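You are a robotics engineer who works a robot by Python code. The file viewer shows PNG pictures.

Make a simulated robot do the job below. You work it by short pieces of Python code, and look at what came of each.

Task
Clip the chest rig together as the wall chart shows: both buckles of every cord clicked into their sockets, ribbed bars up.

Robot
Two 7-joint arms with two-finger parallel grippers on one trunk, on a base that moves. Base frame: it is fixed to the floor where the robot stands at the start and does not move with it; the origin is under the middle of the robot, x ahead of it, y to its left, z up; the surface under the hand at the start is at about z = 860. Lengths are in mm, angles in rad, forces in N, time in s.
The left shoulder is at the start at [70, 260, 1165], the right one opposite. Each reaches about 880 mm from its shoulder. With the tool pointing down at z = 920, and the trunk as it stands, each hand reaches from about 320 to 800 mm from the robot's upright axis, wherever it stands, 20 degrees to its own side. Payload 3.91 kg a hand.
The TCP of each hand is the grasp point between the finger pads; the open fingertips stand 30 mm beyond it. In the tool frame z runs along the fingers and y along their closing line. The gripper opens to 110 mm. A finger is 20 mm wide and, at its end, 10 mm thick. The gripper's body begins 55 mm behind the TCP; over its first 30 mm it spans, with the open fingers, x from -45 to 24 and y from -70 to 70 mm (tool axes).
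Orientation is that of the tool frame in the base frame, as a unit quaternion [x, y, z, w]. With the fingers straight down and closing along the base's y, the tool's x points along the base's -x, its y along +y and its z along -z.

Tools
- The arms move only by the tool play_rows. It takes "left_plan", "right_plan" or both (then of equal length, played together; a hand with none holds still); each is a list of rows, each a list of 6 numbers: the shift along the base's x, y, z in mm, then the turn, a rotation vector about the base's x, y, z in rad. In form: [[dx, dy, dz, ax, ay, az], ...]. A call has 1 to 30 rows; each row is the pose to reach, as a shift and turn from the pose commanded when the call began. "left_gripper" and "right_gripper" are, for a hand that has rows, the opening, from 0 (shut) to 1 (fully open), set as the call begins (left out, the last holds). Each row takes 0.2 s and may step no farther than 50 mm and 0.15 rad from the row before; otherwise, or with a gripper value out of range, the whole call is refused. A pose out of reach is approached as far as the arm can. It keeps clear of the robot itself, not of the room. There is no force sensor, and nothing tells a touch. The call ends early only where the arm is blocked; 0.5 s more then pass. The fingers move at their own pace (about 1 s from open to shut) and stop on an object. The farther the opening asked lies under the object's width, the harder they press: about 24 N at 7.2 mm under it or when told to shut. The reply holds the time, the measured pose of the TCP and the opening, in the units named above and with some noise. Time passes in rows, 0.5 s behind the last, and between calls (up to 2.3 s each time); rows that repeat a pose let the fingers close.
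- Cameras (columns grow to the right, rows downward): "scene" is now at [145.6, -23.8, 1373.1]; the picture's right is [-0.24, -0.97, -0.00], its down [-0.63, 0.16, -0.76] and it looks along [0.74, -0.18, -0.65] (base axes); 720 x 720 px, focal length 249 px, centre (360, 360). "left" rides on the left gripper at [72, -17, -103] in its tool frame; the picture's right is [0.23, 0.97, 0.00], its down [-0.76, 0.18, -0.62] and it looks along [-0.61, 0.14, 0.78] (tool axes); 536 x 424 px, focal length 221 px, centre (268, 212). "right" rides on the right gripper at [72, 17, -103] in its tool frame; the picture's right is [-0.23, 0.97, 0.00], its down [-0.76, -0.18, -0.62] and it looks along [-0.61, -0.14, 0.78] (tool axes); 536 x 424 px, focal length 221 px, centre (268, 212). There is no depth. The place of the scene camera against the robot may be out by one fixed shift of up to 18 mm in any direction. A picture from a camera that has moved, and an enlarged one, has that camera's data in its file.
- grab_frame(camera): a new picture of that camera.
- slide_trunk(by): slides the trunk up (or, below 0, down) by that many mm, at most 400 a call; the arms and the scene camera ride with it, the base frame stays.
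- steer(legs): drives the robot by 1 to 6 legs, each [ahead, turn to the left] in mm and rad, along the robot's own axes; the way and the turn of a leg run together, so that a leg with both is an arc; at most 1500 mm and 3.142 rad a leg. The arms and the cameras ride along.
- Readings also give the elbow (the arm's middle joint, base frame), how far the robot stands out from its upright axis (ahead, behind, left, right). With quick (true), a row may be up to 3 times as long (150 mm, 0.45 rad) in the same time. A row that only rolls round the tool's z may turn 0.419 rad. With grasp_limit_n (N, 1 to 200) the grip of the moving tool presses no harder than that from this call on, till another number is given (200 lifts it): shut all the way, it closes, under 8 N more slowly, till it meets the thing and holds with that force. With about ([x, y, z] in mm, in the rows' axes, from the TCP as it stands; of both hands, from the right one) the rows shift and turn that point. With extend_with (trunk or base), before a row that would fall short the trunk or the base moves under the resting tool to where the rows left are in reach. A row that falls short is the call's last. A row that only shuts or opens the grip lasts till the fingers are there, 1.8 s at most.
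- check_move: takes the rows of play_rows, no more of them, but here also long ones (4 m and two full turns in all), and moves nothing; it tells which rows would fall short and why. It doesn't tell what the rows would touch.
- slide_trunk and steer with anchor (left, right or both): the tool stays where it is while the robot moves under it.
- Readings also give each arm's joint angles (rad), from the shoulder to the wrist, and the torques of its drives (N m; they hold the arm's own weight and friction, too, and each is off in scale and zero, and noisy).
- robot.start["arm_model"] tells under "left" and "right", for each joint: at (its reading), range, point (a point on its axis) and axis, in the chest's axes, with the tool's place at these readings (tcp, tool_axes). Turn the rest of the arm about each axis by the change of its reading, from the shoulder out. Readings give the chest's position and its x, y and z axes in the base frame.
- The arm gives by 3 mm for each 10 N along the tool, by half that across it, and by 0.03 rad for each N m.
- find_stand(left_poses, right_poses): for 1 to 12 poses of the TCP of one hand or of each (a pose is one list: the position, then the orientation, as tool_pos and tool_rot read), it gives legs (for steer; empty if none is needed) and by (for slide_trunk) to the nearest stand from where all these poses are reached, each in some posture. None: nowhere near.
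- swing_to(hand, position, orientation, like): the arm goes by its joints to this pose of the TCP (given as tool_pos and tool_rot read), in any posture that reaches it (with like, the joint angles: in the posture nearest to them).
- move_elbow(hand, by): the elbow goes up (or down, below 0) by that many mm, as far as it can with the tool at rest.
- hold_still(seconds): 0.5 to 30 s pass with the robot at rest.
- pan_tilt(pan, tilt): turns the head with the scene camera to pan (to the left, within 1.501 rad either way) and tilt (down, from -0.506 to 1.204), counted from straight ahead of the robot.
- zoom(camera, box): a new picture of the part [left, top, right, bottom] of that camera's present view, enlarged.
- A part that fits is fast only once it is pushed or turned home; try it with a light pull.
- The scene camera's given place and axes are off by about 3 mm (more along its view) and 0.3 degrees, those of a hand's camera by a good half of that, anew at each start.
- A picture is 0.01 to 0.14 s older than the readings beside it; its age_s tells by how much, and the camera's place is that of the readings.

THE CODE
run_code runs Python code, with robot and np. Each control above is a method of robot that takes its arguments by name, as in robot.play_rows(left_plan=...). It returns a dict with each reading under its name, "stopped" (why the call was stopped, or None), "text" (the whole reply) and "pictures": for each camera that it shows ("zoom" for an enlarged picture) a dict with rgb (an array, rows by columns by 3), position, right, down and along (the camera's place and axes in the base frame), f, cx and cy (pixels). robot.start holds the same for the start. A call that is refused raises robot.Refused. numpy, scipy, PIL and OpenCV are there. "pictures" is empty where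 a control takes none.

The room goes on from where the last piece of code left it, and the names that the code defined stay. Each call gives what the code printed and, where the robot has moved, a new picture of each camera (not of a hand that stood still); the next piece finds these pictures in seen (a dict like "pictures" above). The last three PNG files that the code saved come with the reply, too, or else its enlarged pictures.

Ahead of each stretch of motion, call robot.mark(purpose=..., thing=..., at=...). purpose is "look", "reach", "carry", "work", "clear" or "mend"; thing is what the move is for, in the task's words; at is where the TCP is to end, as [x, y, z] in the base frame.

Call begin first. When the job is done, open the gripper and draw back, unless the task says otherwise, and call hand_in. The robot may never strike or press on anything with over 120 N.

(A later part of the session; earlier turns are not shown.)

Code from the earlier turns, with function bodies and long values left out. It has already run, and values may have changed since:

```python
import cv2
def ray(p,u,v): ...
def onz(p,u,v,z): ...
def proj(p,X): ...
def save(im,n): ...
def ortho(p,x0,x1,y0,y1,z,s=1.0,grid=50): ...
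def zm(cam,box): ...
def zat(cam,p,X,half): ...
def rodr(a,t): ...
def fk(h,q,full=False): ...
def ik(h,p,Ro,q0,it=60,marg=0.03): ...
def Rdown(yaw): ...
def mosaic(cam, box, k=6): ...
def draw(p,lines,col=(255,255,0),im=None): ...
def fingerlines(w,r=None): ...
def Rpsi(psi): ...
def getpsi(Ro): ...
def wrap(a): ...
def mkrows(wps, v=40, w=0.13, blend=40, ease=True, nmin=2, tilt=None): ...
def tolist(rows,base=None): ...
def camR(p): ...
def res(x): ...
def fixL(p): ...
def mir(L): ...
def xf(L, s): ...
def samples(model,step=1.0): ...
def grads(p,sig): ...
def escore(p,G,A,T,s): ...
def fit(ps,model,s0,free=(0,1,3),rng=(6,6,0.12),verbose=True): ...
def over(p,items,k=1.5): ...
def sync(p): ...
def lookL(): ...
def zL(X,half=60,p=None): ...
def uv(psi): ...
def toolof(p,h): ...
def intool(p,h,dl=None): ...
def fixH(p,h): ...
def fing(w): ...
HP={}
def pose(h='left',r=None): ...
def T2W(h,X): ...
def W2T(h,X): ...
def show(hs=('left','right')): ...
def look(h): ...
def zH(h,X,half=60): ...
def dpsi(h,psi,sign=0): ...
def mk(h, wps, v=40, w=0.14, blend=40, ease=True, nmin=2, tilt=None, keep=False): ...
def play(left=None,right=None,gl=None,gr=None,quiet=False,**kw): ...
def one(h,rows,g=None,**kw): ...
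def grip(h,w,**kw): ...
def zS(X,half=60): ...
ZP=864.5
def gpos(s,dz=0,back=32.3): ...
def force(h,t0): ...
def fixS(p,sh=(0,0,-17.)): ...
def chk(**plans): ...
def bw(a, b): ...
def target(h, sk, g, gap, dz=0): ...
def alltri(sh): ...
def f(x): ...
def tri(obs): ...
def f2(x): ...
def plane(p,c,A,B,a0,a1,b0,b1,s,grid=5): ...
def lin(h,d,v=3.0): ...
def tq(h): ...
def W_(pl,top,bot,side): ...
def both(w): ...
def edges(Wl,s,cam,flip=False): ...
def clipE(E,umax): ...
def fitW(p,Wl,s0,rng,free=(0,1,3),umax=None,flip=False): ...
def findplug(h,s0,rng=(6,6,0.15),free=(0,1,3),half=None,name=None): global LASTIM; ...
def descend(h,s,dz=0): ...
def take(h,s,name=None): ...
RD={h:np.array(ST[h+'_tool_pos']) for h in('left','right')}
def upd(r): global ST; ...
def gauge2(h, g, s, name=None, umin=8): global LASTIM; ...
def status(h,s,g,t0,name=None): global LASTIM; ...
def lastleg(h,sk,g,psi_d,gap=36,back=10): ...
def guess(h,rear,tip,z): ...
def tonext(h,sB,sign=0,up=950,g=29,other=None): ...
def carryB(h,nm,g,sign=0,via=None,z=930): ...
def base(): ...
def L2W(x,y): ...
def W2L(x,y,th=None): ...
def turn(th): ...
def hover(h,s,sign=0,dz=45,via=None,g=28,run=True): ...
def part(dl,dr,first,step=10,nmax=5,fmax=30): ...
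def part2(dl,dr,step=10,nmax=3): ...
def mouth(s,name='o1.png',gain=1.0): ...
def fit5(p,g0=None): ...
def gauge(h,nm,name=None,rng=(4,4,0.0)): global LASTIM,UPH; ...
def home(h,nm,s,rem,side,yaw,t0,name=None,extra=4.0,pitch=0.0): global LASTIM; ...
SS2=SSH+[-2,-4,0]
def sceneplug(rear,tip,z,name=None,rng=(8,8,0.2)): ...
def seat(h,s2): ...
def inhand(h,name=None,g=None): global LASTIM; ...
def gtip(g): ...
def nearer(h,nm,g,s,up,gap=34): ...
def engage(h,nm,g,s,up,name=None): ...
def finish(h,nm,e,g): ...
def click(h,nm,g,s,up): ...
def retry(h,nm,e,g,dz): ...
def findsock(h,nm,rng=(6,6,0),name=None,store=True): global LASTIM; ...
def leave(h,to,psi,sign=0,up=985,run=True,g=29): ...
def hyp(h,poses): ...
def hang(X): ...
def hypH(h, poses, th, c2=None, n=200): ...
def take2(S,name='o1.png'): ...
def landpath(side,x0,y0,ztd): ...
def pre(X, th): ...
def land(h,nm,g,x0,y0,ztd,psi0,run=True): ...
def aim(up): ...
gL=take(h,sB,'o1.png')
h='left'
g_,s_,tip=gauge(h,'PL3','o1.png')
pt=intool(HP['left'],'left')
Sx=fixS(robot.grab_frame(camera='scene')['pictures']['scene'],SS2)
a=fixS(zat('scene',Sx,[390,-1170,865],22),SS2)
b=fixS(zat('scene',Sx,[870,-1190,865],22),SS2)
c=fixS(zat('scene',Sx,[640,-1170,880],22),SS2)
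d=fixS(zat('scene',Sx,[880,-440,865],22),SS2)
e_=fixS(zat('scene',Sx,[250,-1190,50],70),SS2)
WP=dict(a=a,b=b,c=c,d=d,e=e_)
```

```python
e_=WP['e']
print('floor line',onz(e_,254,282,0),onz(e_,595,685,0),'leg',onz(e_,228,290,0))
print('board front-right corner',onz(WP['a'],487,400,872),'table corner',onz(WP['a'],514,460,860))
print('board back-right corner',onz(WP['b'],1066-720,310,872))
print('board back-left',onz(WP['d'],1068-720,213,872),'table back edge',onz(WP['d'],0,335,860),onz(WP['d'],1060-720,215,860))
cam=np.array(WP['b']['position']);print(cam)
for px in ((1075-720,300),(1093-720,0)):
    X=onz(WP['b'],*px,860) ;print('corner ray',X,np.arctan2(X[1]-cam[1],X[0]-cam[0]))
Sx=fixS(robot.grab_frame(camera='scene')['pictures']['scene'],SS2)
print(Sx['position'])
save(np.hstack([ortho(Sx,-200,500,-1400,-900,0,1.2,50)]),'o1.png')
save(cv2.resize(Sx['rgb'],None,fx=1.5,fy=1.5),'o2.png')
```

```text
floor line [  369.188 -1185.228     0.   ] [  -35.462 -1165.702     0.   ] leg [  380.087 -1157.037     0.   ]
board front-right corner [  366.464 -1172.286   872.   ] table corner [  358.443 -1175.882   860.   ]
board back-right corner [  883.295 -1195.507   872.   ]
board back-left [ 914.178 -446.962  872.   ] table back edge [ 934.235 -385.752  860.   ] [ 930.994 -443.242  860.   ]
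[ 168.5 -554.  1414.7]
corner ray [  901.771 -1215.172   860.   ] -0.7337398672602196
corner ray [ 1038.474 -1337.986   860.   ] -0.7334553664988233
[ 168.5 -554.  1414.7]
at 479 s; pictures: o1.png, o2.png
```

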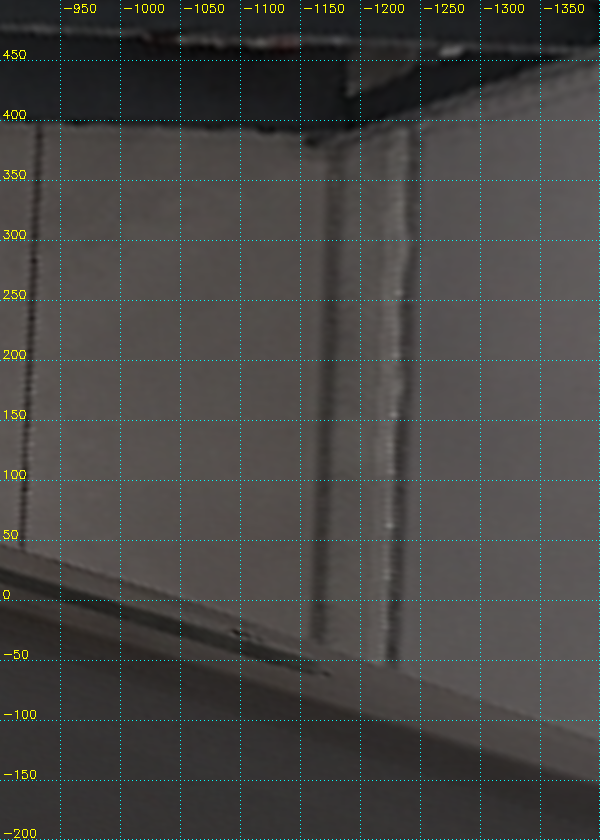

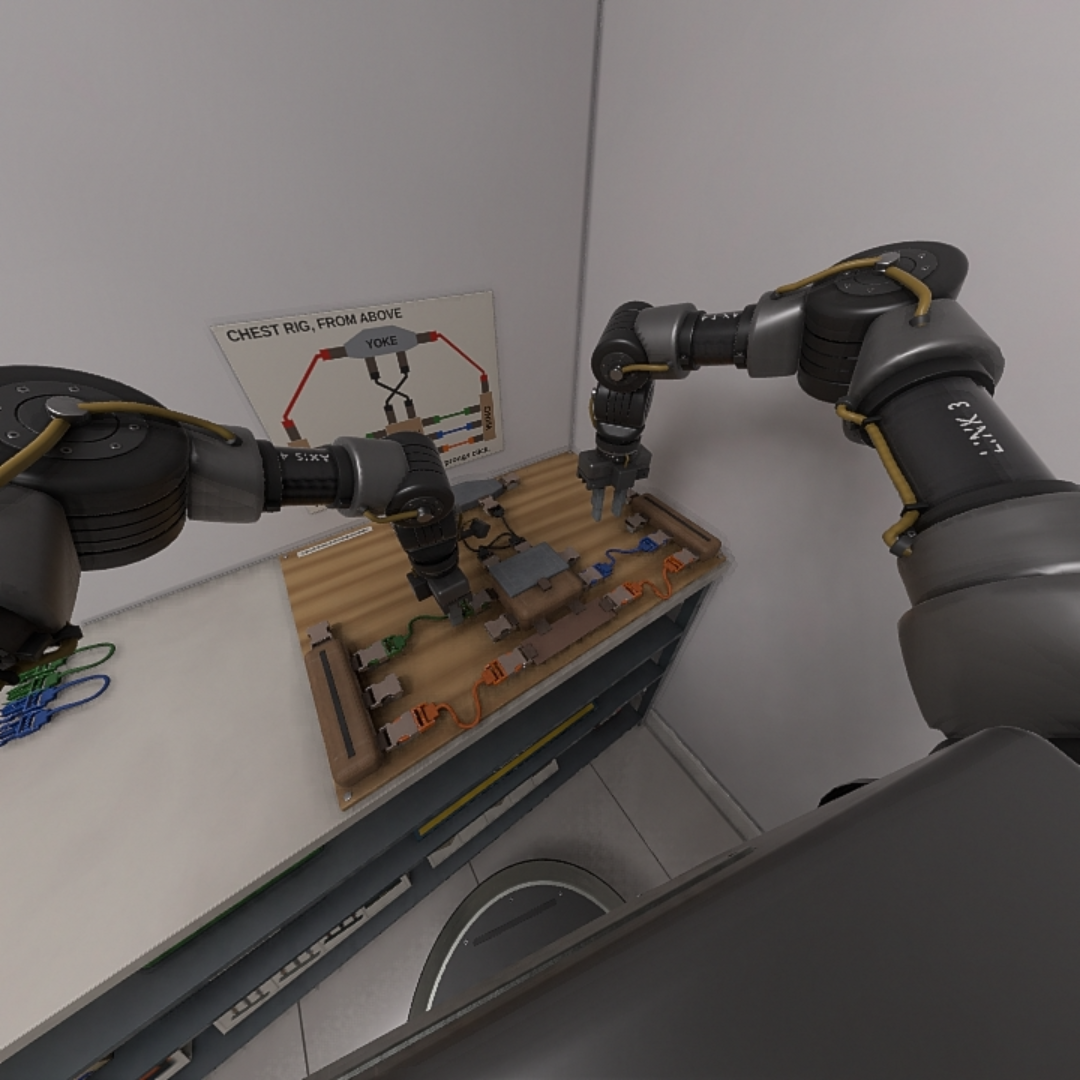

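```python
h='left';look(h)
BF=np.array([768,-85,ZP,1.53]);G=gpos(BF,50,35)
p0,R0=pose(h);b=p0-3*R0[:,0];d=dpsi(h,1.53,1)
W=[[b[0],b[1],985,0,20],[690,-330,1000,d*0.62,40],[*G,d,40]]
hyp(h,[[*G,1.53],[*gpos(BF),1.53],[600,-310,905,2.0],[450,-398,905,2.3],[470,-280,915,2.5],[500,-200,930,2.6]])
hypH('left',[[500,-200,930,2.6]],0.6);hypH('right',[[710,-222,936,0.6],[710,-222,891,0.6]],0.6)
rows=mk(h,W,blend=[25,80],w=0.145)
if chk(left=rows):
    robot.mark(purpose='clear',thing='green buckle clicked into the pouch',at=[b[0],b[1],985])
    grip(h,29,quiet=True);look(h);rows=mk(h,W,blend=[25,80],w=0.145)
    robot.mark(purpose='reach',thing='free buckle of the far blue cord',at=list(gpos(BF)))
    one(h,rows);look(h)
    BF=findplug(h,BF,(12,12,0.15),name='o1.png')
    save(ortho(HP[h],700,950,-230,0,ZP+3,3),'o2.png')
```

```text
every row is in reach
left th 0.60: every row is in reach
right th 0.60: every row is in reach
27 every row is in reach
t 486.4
L [ 767.1 -120.1  943. ] psi 1.534 tilt [-0.001  0.004] w 29.0 q [ 1.71  0.78 -2.09  0.92 -1.29  0.33  0.42] tq [24.8 -1.2  2.9 -4.4 -0.4 -0.3 -0.1] elb [ 533.  -89. 1258.]
buckle [769.637 -86.121 864.5     1.535] score 0.94 | free: z 865.3 pitch -0.06 roll -0.01 score 0.98
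at 486 s; pictures: scene, left, o1.png, o2.png
```

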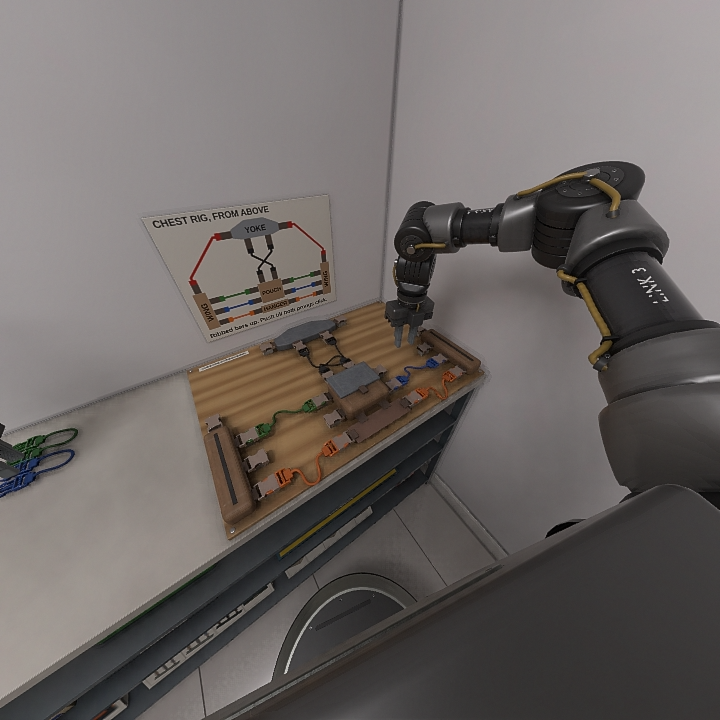

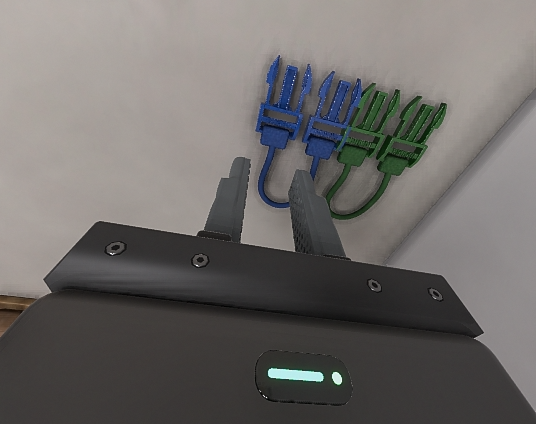

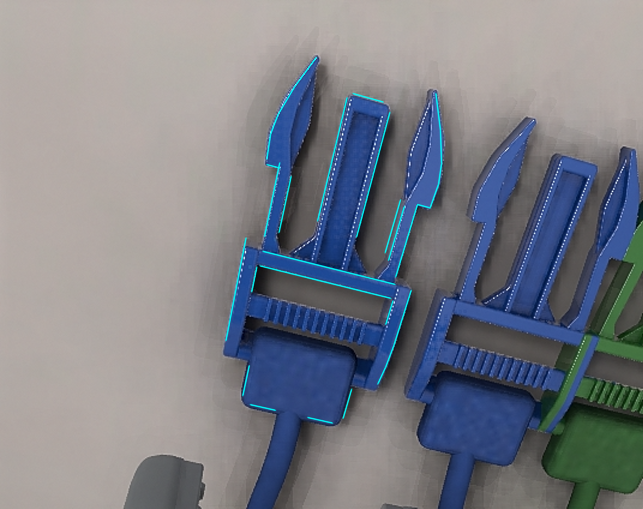

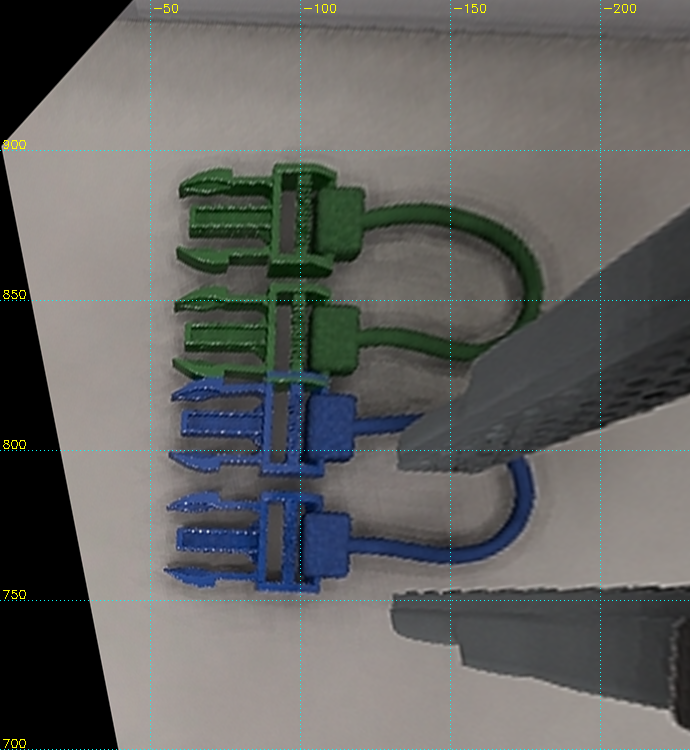

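```python
gL=take('left',BF,'o1.png');show()
```

```text
at bottom, buckle in tool [34.436 -0.405 26.416] dpsi 0.002 z 890.83 score 1.00
gripped w 21.2
left in hand [32.384 -0.251 25.979 -0.015  0.048] score 1.02
grip z 26.559999999999945
L [ 768.  -117.4  891.1] psi 1.531 tilt [0.    0.002] w 21.2 q [ 1.59  0.75 -2.08  0.85 -1.2   0.33  0.41] tq [25.2  0.7  2.6 -4.6 -0.5 -0.3 -0.2] elb [ 538. -104. 1224.]
R [ 521.2 -966.4 1011.8] psi -0.297 tilt [-0.004  0.003] w 28.9 q [ 1.92  0.58 -2.12  1.42 -1.27  0.33 -0.75] tq [22.1 -2.6  6.7 -1.5 -0.1  0.  -0.1] elb [  294. -1010.  1332.]
at 490 s; pictures: scene, left, o1.png
```

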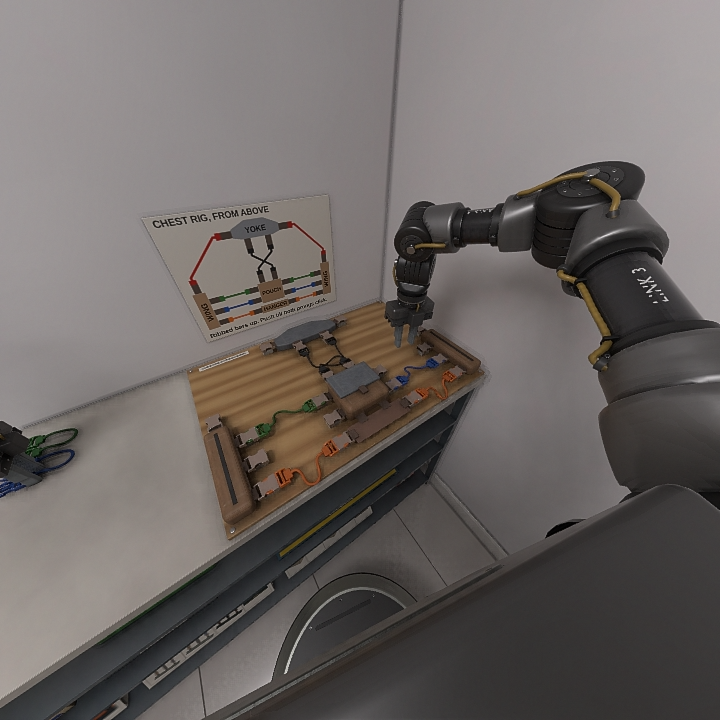

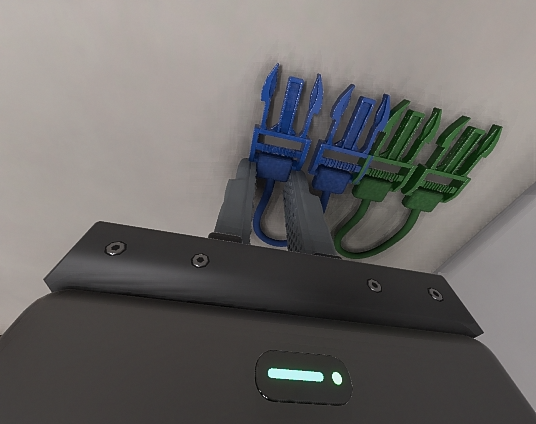

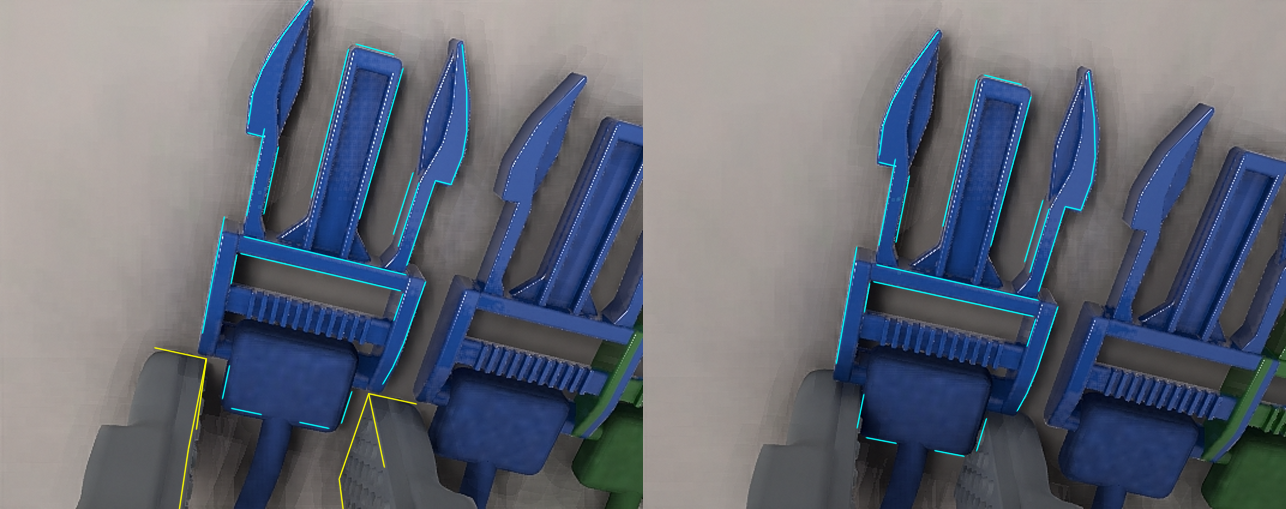

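```python
h='left'
rows=mk(h,[[765,-118,904,0,10],[680,-165,906,0.25,22],[448,-396,906,0.77,24]],blend=[8,50])
if chk(left=rows):
    robot.mark(purpose='carry',thing='far blue and green cords, wedged together, into reach of both hands',at=[448,-396,906])
    one(h,rows);look(h)
    Sx=fixS(robot.grab_frame(camera='scene')['pictures']['scene'],SS2)
    save(ortho(Sx,400,900,-480,-60,ZP+3,2),'o1.png')
```

```text
22 every row is in reach
t 494.4
L [ 447.1 -398.2  903.5] psi 2.307 tilt [0.001 0.006] w 21.2 q [ 1.68  0.44 -2.01  2.34 -1.22 -0.19  2.87] tq [21.2  0.6  3.8 -1.4 -0.2 -0.2 -0.2] elb [ 563. -214. 1257.]
at 494 s; pictures: scene, left, o1.png
```

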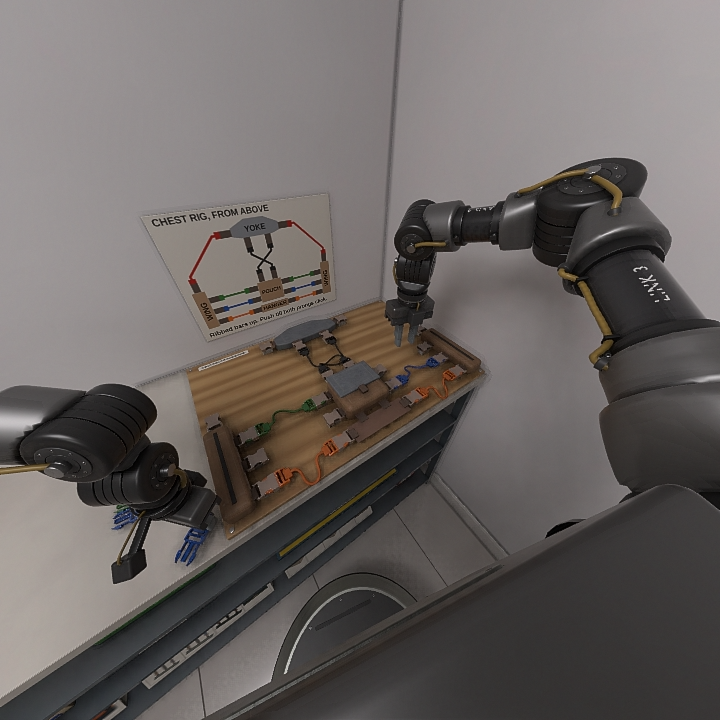

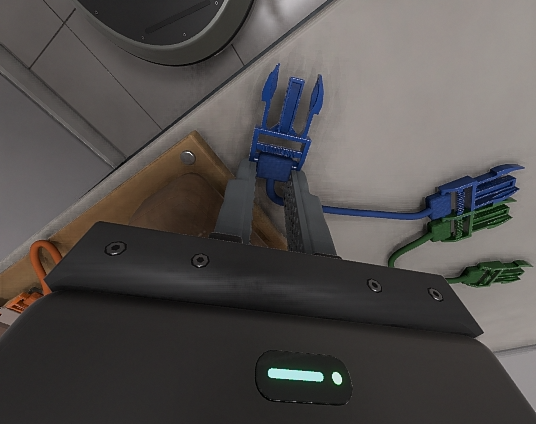

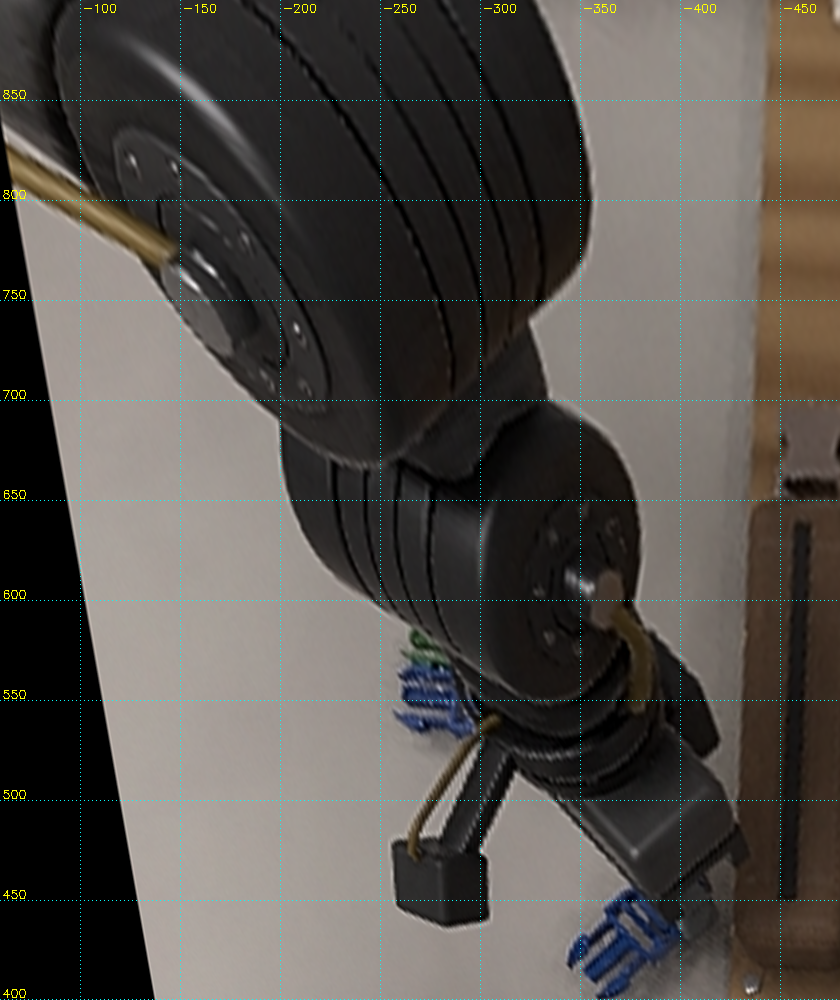

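```python
h='left'
s0=guess(h,(466,277),(530,267),ZP);print(s0)
GF=findplug(h,s0,(14,14,0.35),name='o1.png')
save(ortho(HP[h],420,800,-440,-120,ZP+3,2.5),'o2.png')
G=gpos(GF);print(G)
for th in (0.35,0.45,0.55):
    hypH('right',[[*gpos(GF,45,35),GF[3]],[*G,GF[3]]],th);hypH('left',[[480,-170,930,2.55]],th)
```

```text
length 56.72546314088987
[ 670.136 -271.712  864.5      1.256]
buckle [ 677.794 -273.008  864.5      1.119] score 0.88 | free: z 864.7 pitch -0.04 roll -0.00 score 1.01
[ 663.679 -302.061  891.2  ]
right th 0.35: every row is in reach
left th 0.35: every row is in reach
right th 0.45: every row is in reach
left th 0.45: every row is in reach
right th 0.55: every row is in reach
left th 0.55: every row is in reach
at 494 s; pictures: scene, o1.png, o2.png
```

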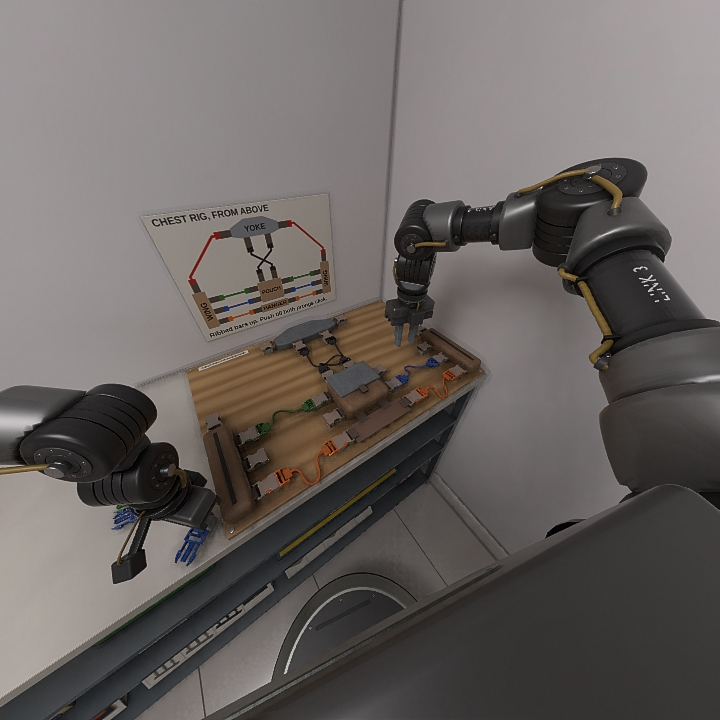

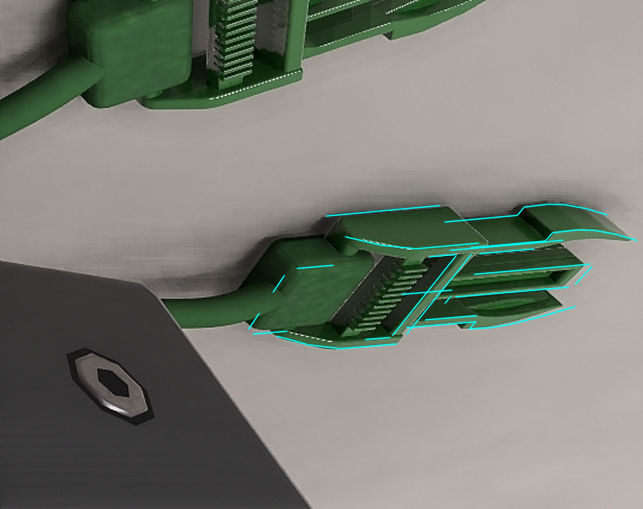

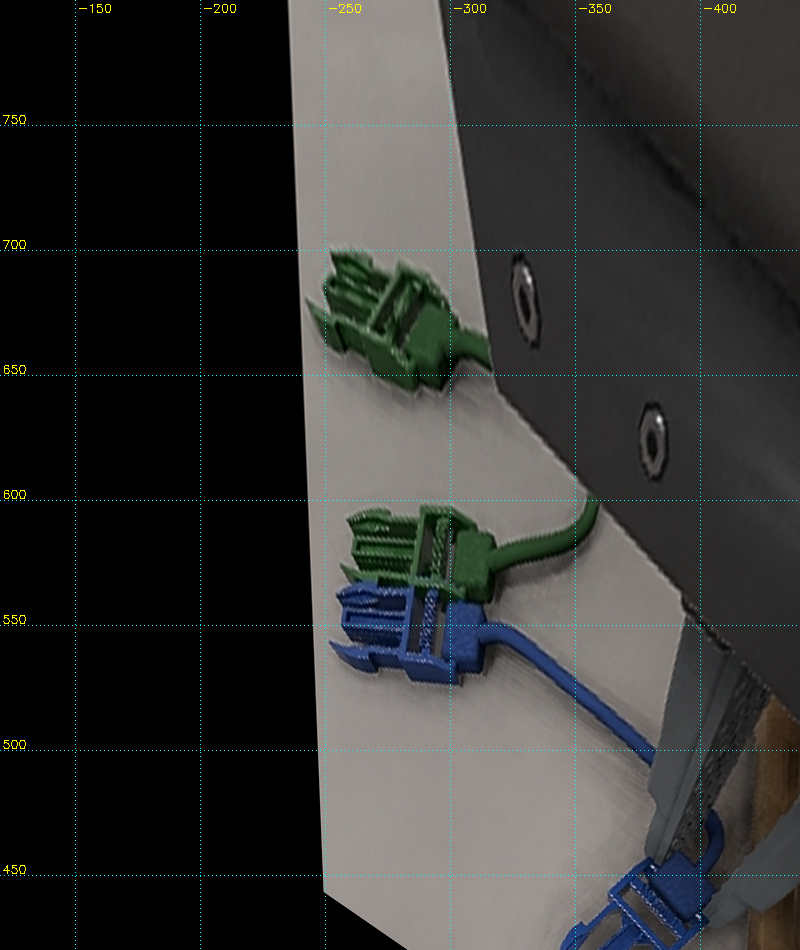

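```python
look('left');look('right');TH=0.35
XR,a=pre([*gpos(GF,0,35)[:2],985],TH);print(XR,a)
rl=mk('left',[[440,-320,914,0.08],[462,-246,918,0.2]],v=18,blend=40)
rr=mk('right',[[*XR,dpsi('right',GF[3]+a)]],v=35)
if chk(left=rl,right=rr):
    robot.mark(purpose='reach',thing='free buckle of the far green cord',at=list(gpos(GF)))
    play(rl,rr,quiet=True)
    r=upd(robot.steer(legs=[[0,float(TH-base()[1])]],anchor='left'));print(base(),r['stopped'])
    look('left');look('right');show()
    save(ortho(HP['right'],420,800,-440,-120,ZP+3,2.5),'o2.png')
    GF=findplug('right',GF,(14,14,0.25),name='o1.png')
```

```text
[ 642.227 -705.325  985.   ] -0.6376541672380743
11 every row is in reach
(array([  46.3, -473.3]), np.float64(0.3605613986935339)) None
L [ 460.3 -242.1  919.9] psi 2.516 tilt [ 0.001 -0.003] w 21.2 q [ 1.7   0.15 -1.94  1.81 -1.2   0.04  2.23] tq [24.4  2.8  5.4 -2.4 -0.3 -0.4 -0.1] elb [ 364.  -46. 1273.]
R [ 658.  -297.1  986.6] psi 1.127 tilt [-0.    -0.007] w 28.9 q [ 1.81 -0.12 -2.19  0.94 -1.17  0.57 -1.24] tq [24.5  1.6  4.4 -3.7  0.   0.  -0.1] elb [ 518. -499. 1303.]
buckle [ 677.684 -271.055  864.5      1.053] score 0.81 | free: z 865.7 pitch -0.04 roll -0.02 score 0.85
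at 503 s; pictures: scene, right, left, o2.png, o1.png
```

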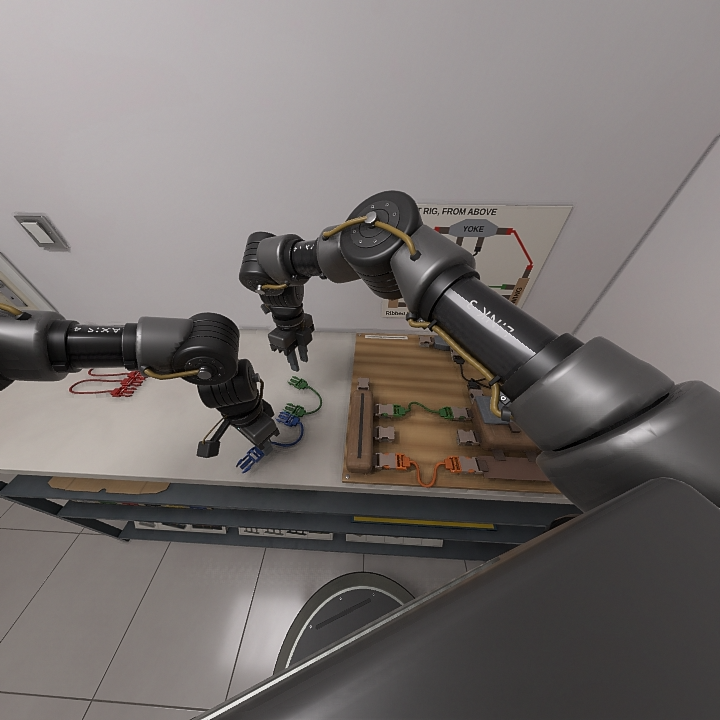

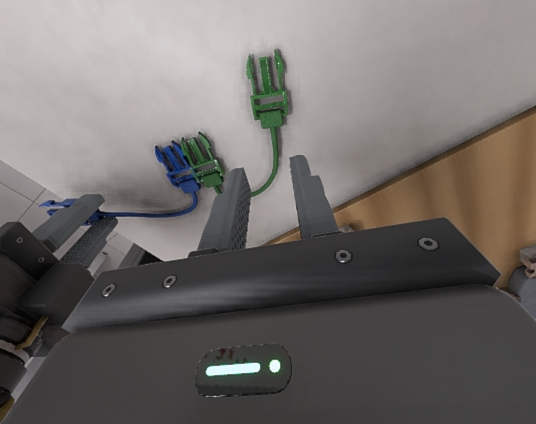

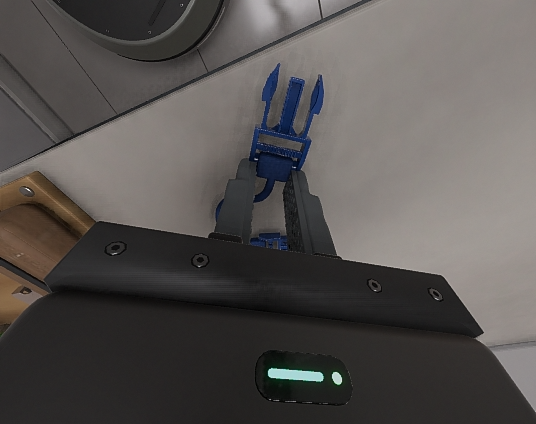

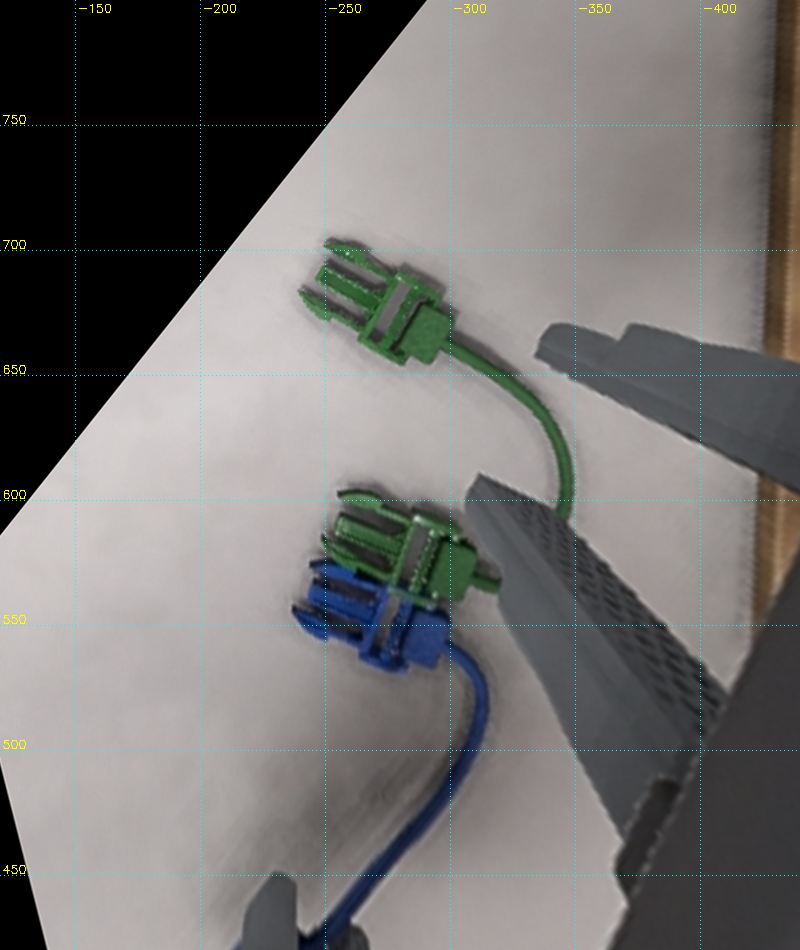

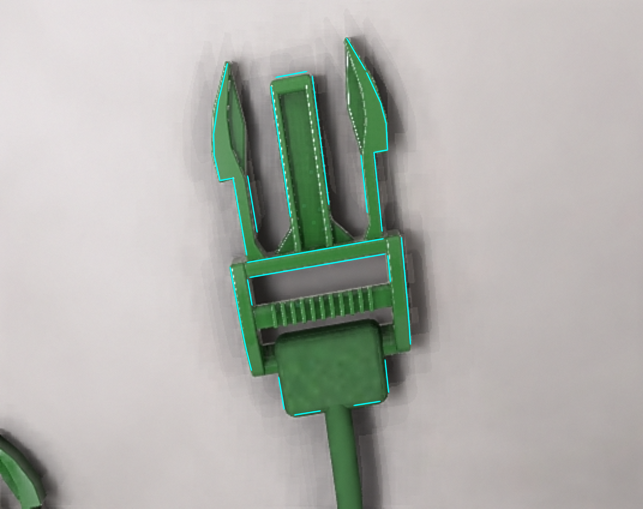

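```python
h='right';hover(h,GF,dz=35,g=29);GF=findplug(h,GF,(4,4,0.08));gR=take(h,GF,'o1.png');show()
```

```text
2 every row is in reach
buckle [ 678.262 -271.003  864.5      1.055] score 0.79 | free: z 863.0 pitch -0.04 roll 0.10 score 0.81
at bottom, buckle in tool [33.487 -1.49  27.548] dpsi 0.002 z 892.07 score 0.87
gripped w 21.1
right in hand [33.359 -0.174 24.545 -0.015  0.013] score 0.96
grip z 24.99000000000001
L [ 460.2 -243.3  921.1] psi 2.518 tilt [0. 0.] w 21.2 q [ 1.7   0.15 -1.94  1.81 -1.2   0.04  2.23] tq [25.3  1.3  5.2 -2.8 -0.3 -0.3 -0.2] elb [ 364.  -46. 1273.]
R [ 664.5 -300.6  889.5] psi 1.054 tilt [ 0.001 -0.002] w 21.1 q [ 1.62 -0.15 -2.24  0.81 -1.07  0.49 -1.2 ] tq [25.2  0.   4.2 -2.4  0.   0.1 -0. ] elb [ 522. -487. 1234.]
at 508 s; pictures: scene, right, o1.png
```

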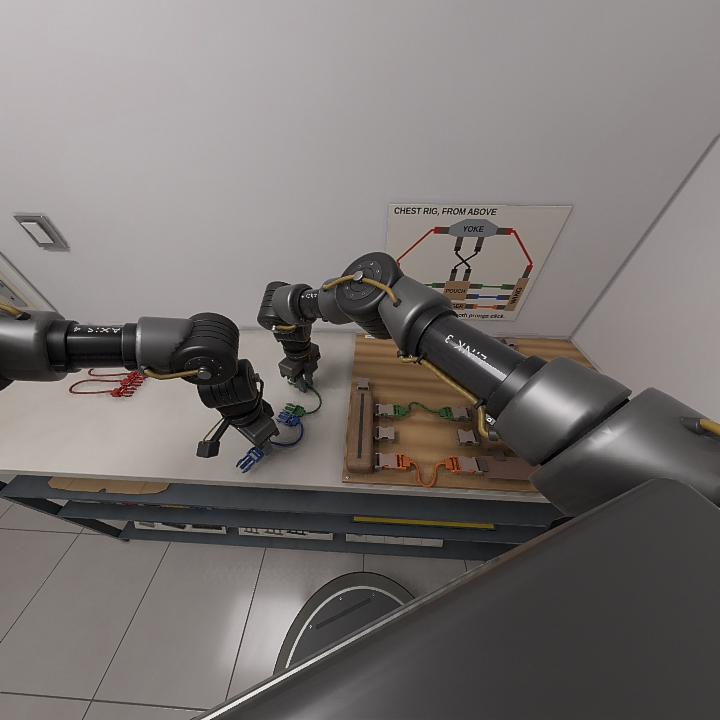

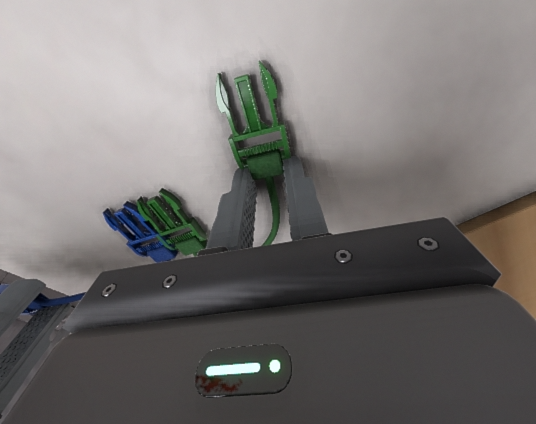

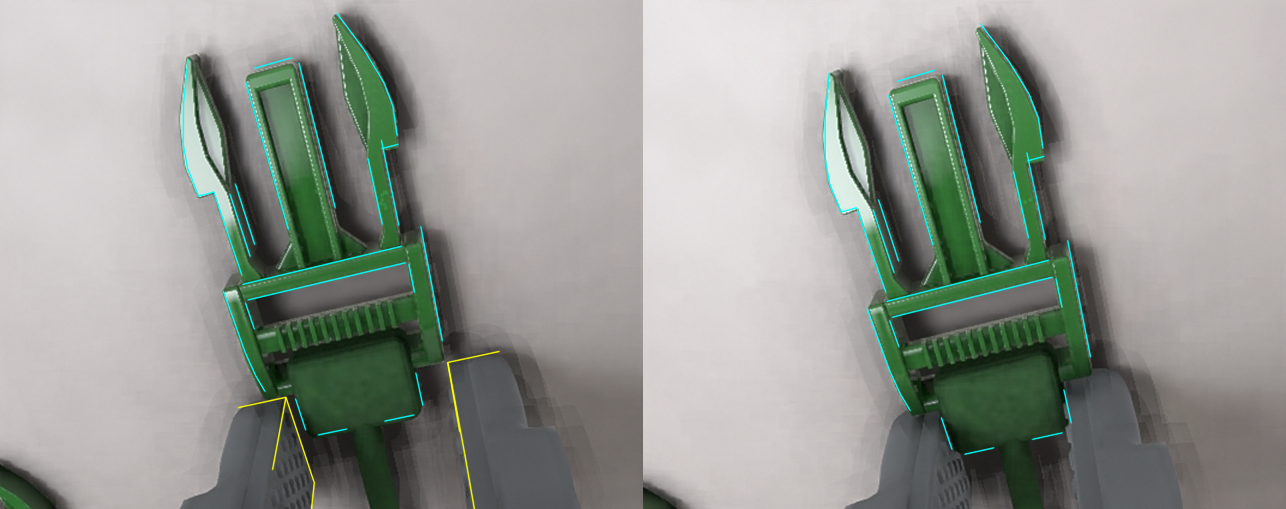

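```python
Sx=fixS(robot.grab_frame(camera='scene')['pictures']['scene'],SS2)
p=fixS(zat('scene',Sx,[560,-600,880],75),SS2);save(ortho(p,400,750,-740,-430,880,2.8),'o2.png')
XL=[482,-152,1135];XR=[605,-427,1135]
rl=mk('left',[[461,-243,945,0,8],[470,-215,1040,-0.05],[*XL,-0.15]],v=13,blend=[10,50])
rr=mk('right',[[664,-301,920,-0.05,14],[640,-360,1035,-1.3],[*XR,-2.45]],v=26,w=0.145,blend=[10,50])
print(len(rl),len(rr))
if chk(left=rl,right=rr):
    robot.mark(purpose='carry',thing='far blue and green cords, wedged together',at=XR)
    play(rl,rr);look('left');look('right')
    save(zS([545,-290,1060],130)['rgb'],'o1.png')
```

```text
22 21
22 every row is in reach
t 512.6
L [ 480.5 -154.  1133.3] psi 2.364 tilt [ 0.003 -0.003] w 21.2 q [ 2.19  0.3  -2.    1.74 -1.25  0.54  1.83] tq [23.6  1.   4.3 -5.8 -0.4 -0.4 -0.1] elb [ 278.  -16. 1434.]
R [ 603.2 -427.6 1136.4] psi -1.392 tilt [-0.002  0.001] w 21.3 q [ 2.19  0.28 -2.04  1.65 -1.25  0.57  1.5 ] tq [20.4  0.4  6.7 -2.8 -0.  -0.  -0. ] elb [ 520. -658. 1438.]
at 517 s; pictures: scene, right, left, o2.png, o1.png
```

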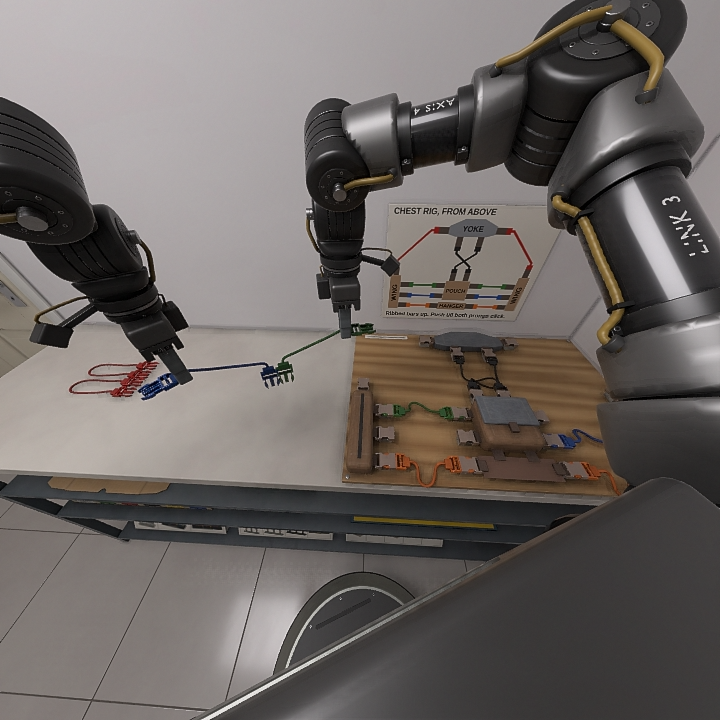

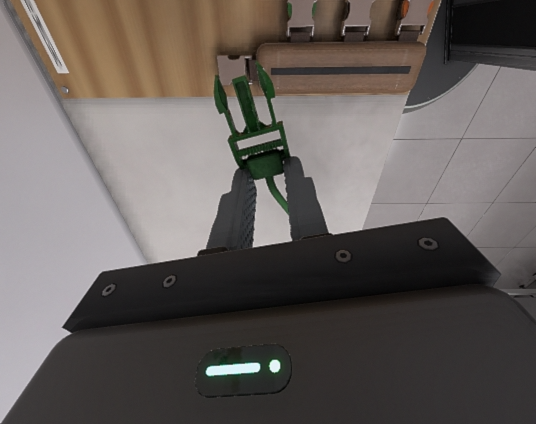

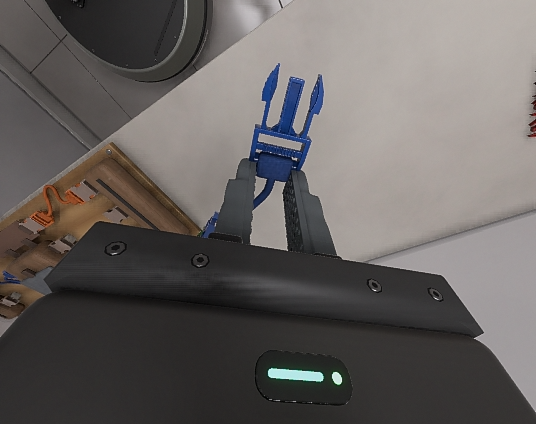

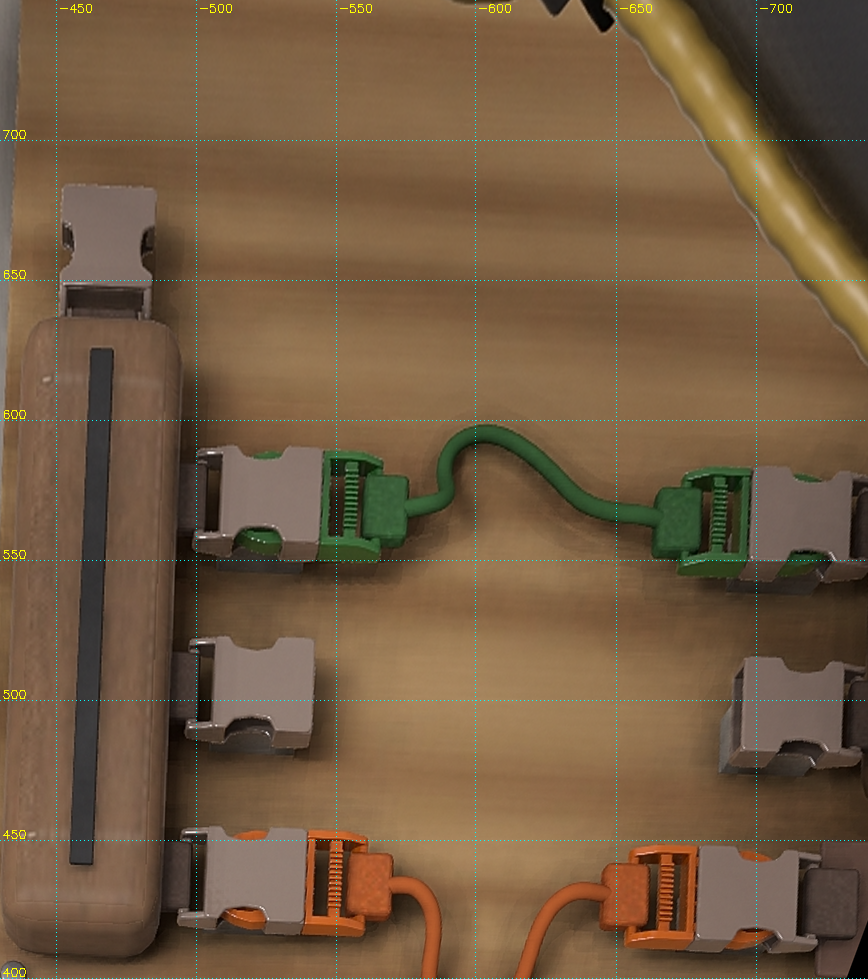

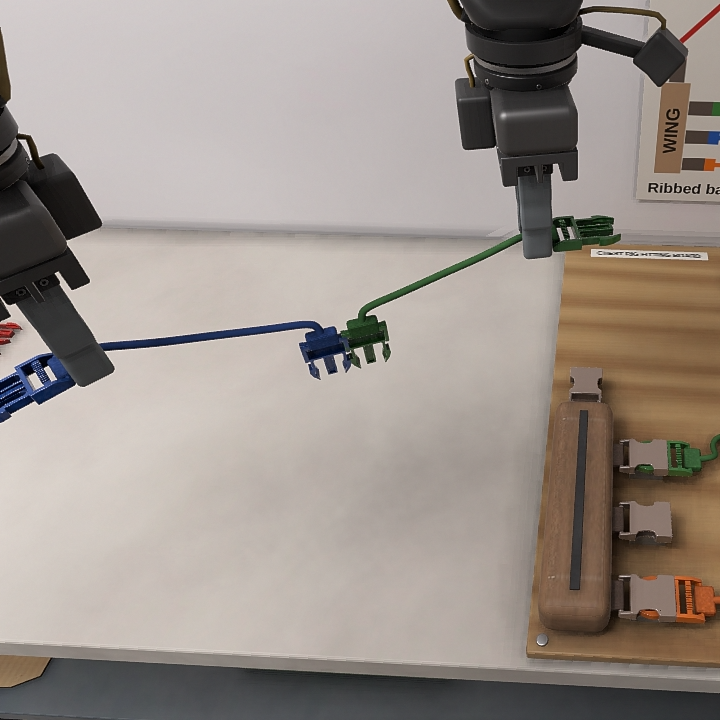

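```python
u=RD['left']-RD['right'];u[2]=0;u/=np.linalg.norm(u)
robot.mark(purpose='work',thing='pull the wedged green and blue buckles apart',at=list(RD['right']-32*u))
ok=part(.5*u,-.5*u,42,step=13,nmax=4,fmax=27);print(ok)
save(zS([545,-290,1030],150)['rgb'],'o1.png');show()
```

```text
6 every row is in reach
distance 332 tension 12.6 21.2 20.9
2 every row is in reach
distance 357 tension -0.4 21.2 20.9
True
L [ 470.4 -126.5 1134.9] psi 2.366 tilt [ 0.004 -0.002] w 21.2 q [ 2.23  0.35 -2.07  1.77 -1.21  0.55  1.8 ] tq [23.6  0.6  4.  -5.5 -0.4 -0.3 -0.2] elb [ 259.   -1. 1446.]
R [ 616.6 -451.9 1135.7] psi -1.392 tilt [-0.     0.003] w 20.9 q [ 2.21  0.33 -2.09  1.67 -1.23  0.57  1.46] tq [21.2 -0.9  6.5 -2.9 -0.1  0.1 -0.1] elb [ 522. -680. 1441.]
at 522 s; pictures: scene, right, left, o1.png
```

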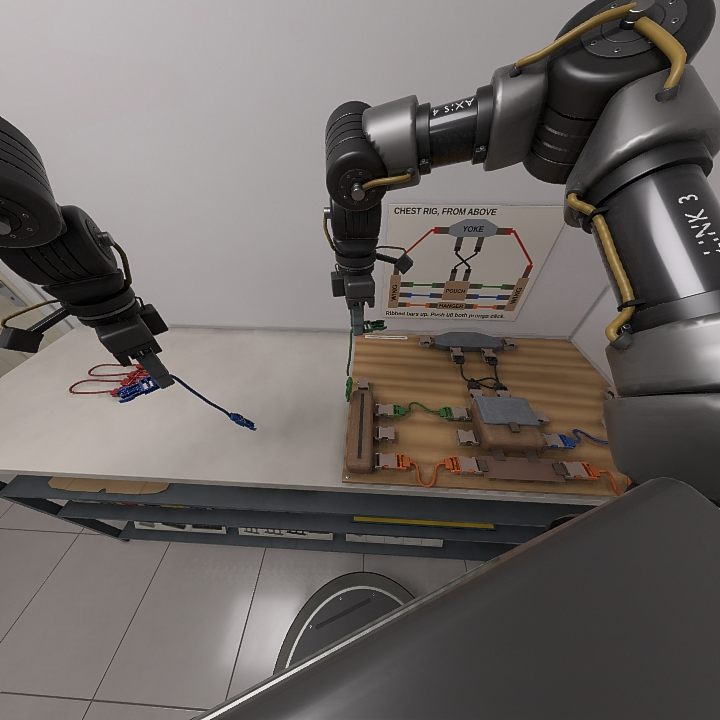

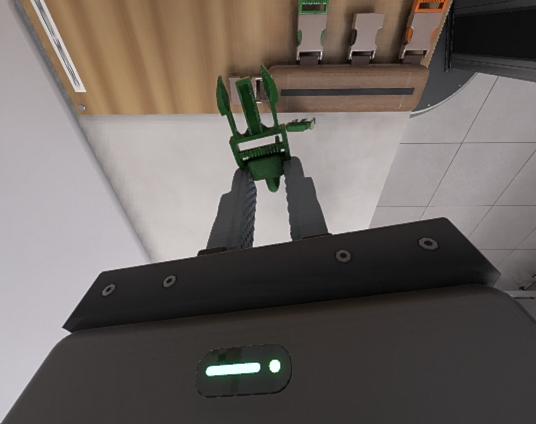

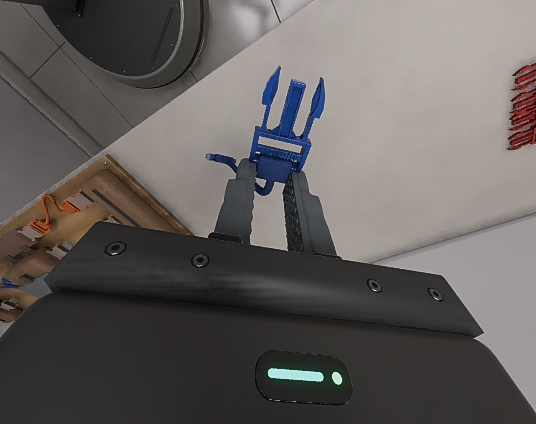

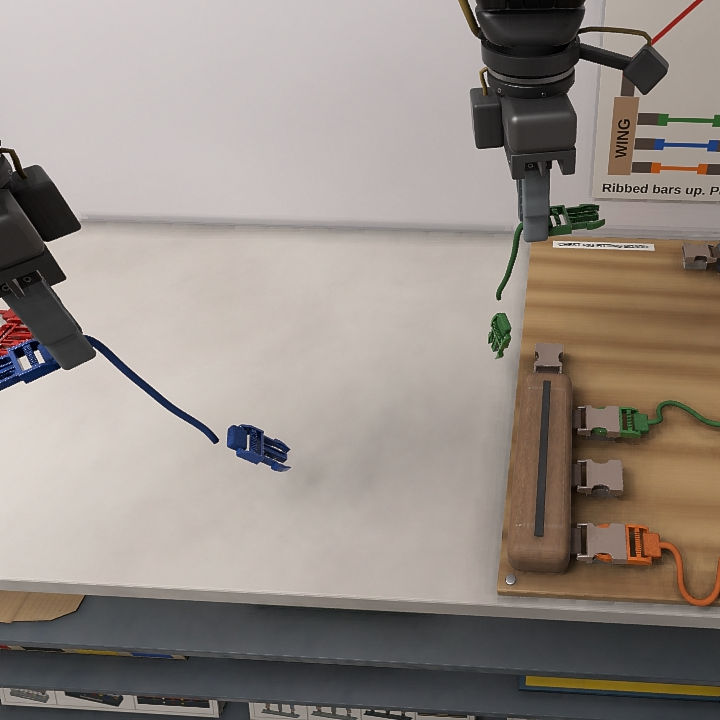

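```python
for th in (-0.05,-0.1,-0.15,-0.2):
    hypH('right',landpath('right',642,-1002,1092)+[[540,-993,921,-1.61],[538,-1040,921,-1.61]],th,n=130)
    hypH('left',landpath('left',610,-650,1092)+[[492,-617,921,1.53],[494,-568,921,1.53]],th,n=130)
look('left');look('right');gL=inhand('left');gR=inhand('right')
save(zS([545,-290,1030],150)['rgb'],'o1.png')
```

```text
right th -0.05: every row is in reach
left th -0.05: left hand would fall short: row 1, 2, 3, 4, 5, 6, 7 (row 1: the arm would meet the other arm; short by 87.0 mm and 0.192 rad; anot
right th -0.10: every row is in reach
left th -0.10: left hand would fall short: row 1, 2, 3, 4, 5 (row 1: the arm would meet the other arm; short by 56.0 mm and 0.14 rad; another pos
right th -0.15: right hand would fall short: row 1 (row 1: joint 3, 5 at its end (1 is at the shoulder); short by 12.0 mm and 0.052 rad; another p
left th -0.15: left hand would fall short: row 1, 2, 3 (row 1: the arm would meet the robot's body; short by 29.0 mm and 0.087 rad; another postu
right th -0.20: right hand would fall short: row 1, 2, 3 (row 1: joint 3, 5 at its end (1 is at the shoulder); short by 29.0 mm and 0.07 rad; anot
left th -0.20: left hand would fall short: row 1 (row 1: the arm would meet the robot's body; short by 5.0 mm and 0.017 rad; another posture of t
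left in hand [31.852  0.087 23.422  0.    -0.047] score 1.33
right in hand [31.905 -0.182 24.359 -0.005 -0.034] score 1.36
at 539 s; pictures: scene, o1.png
```

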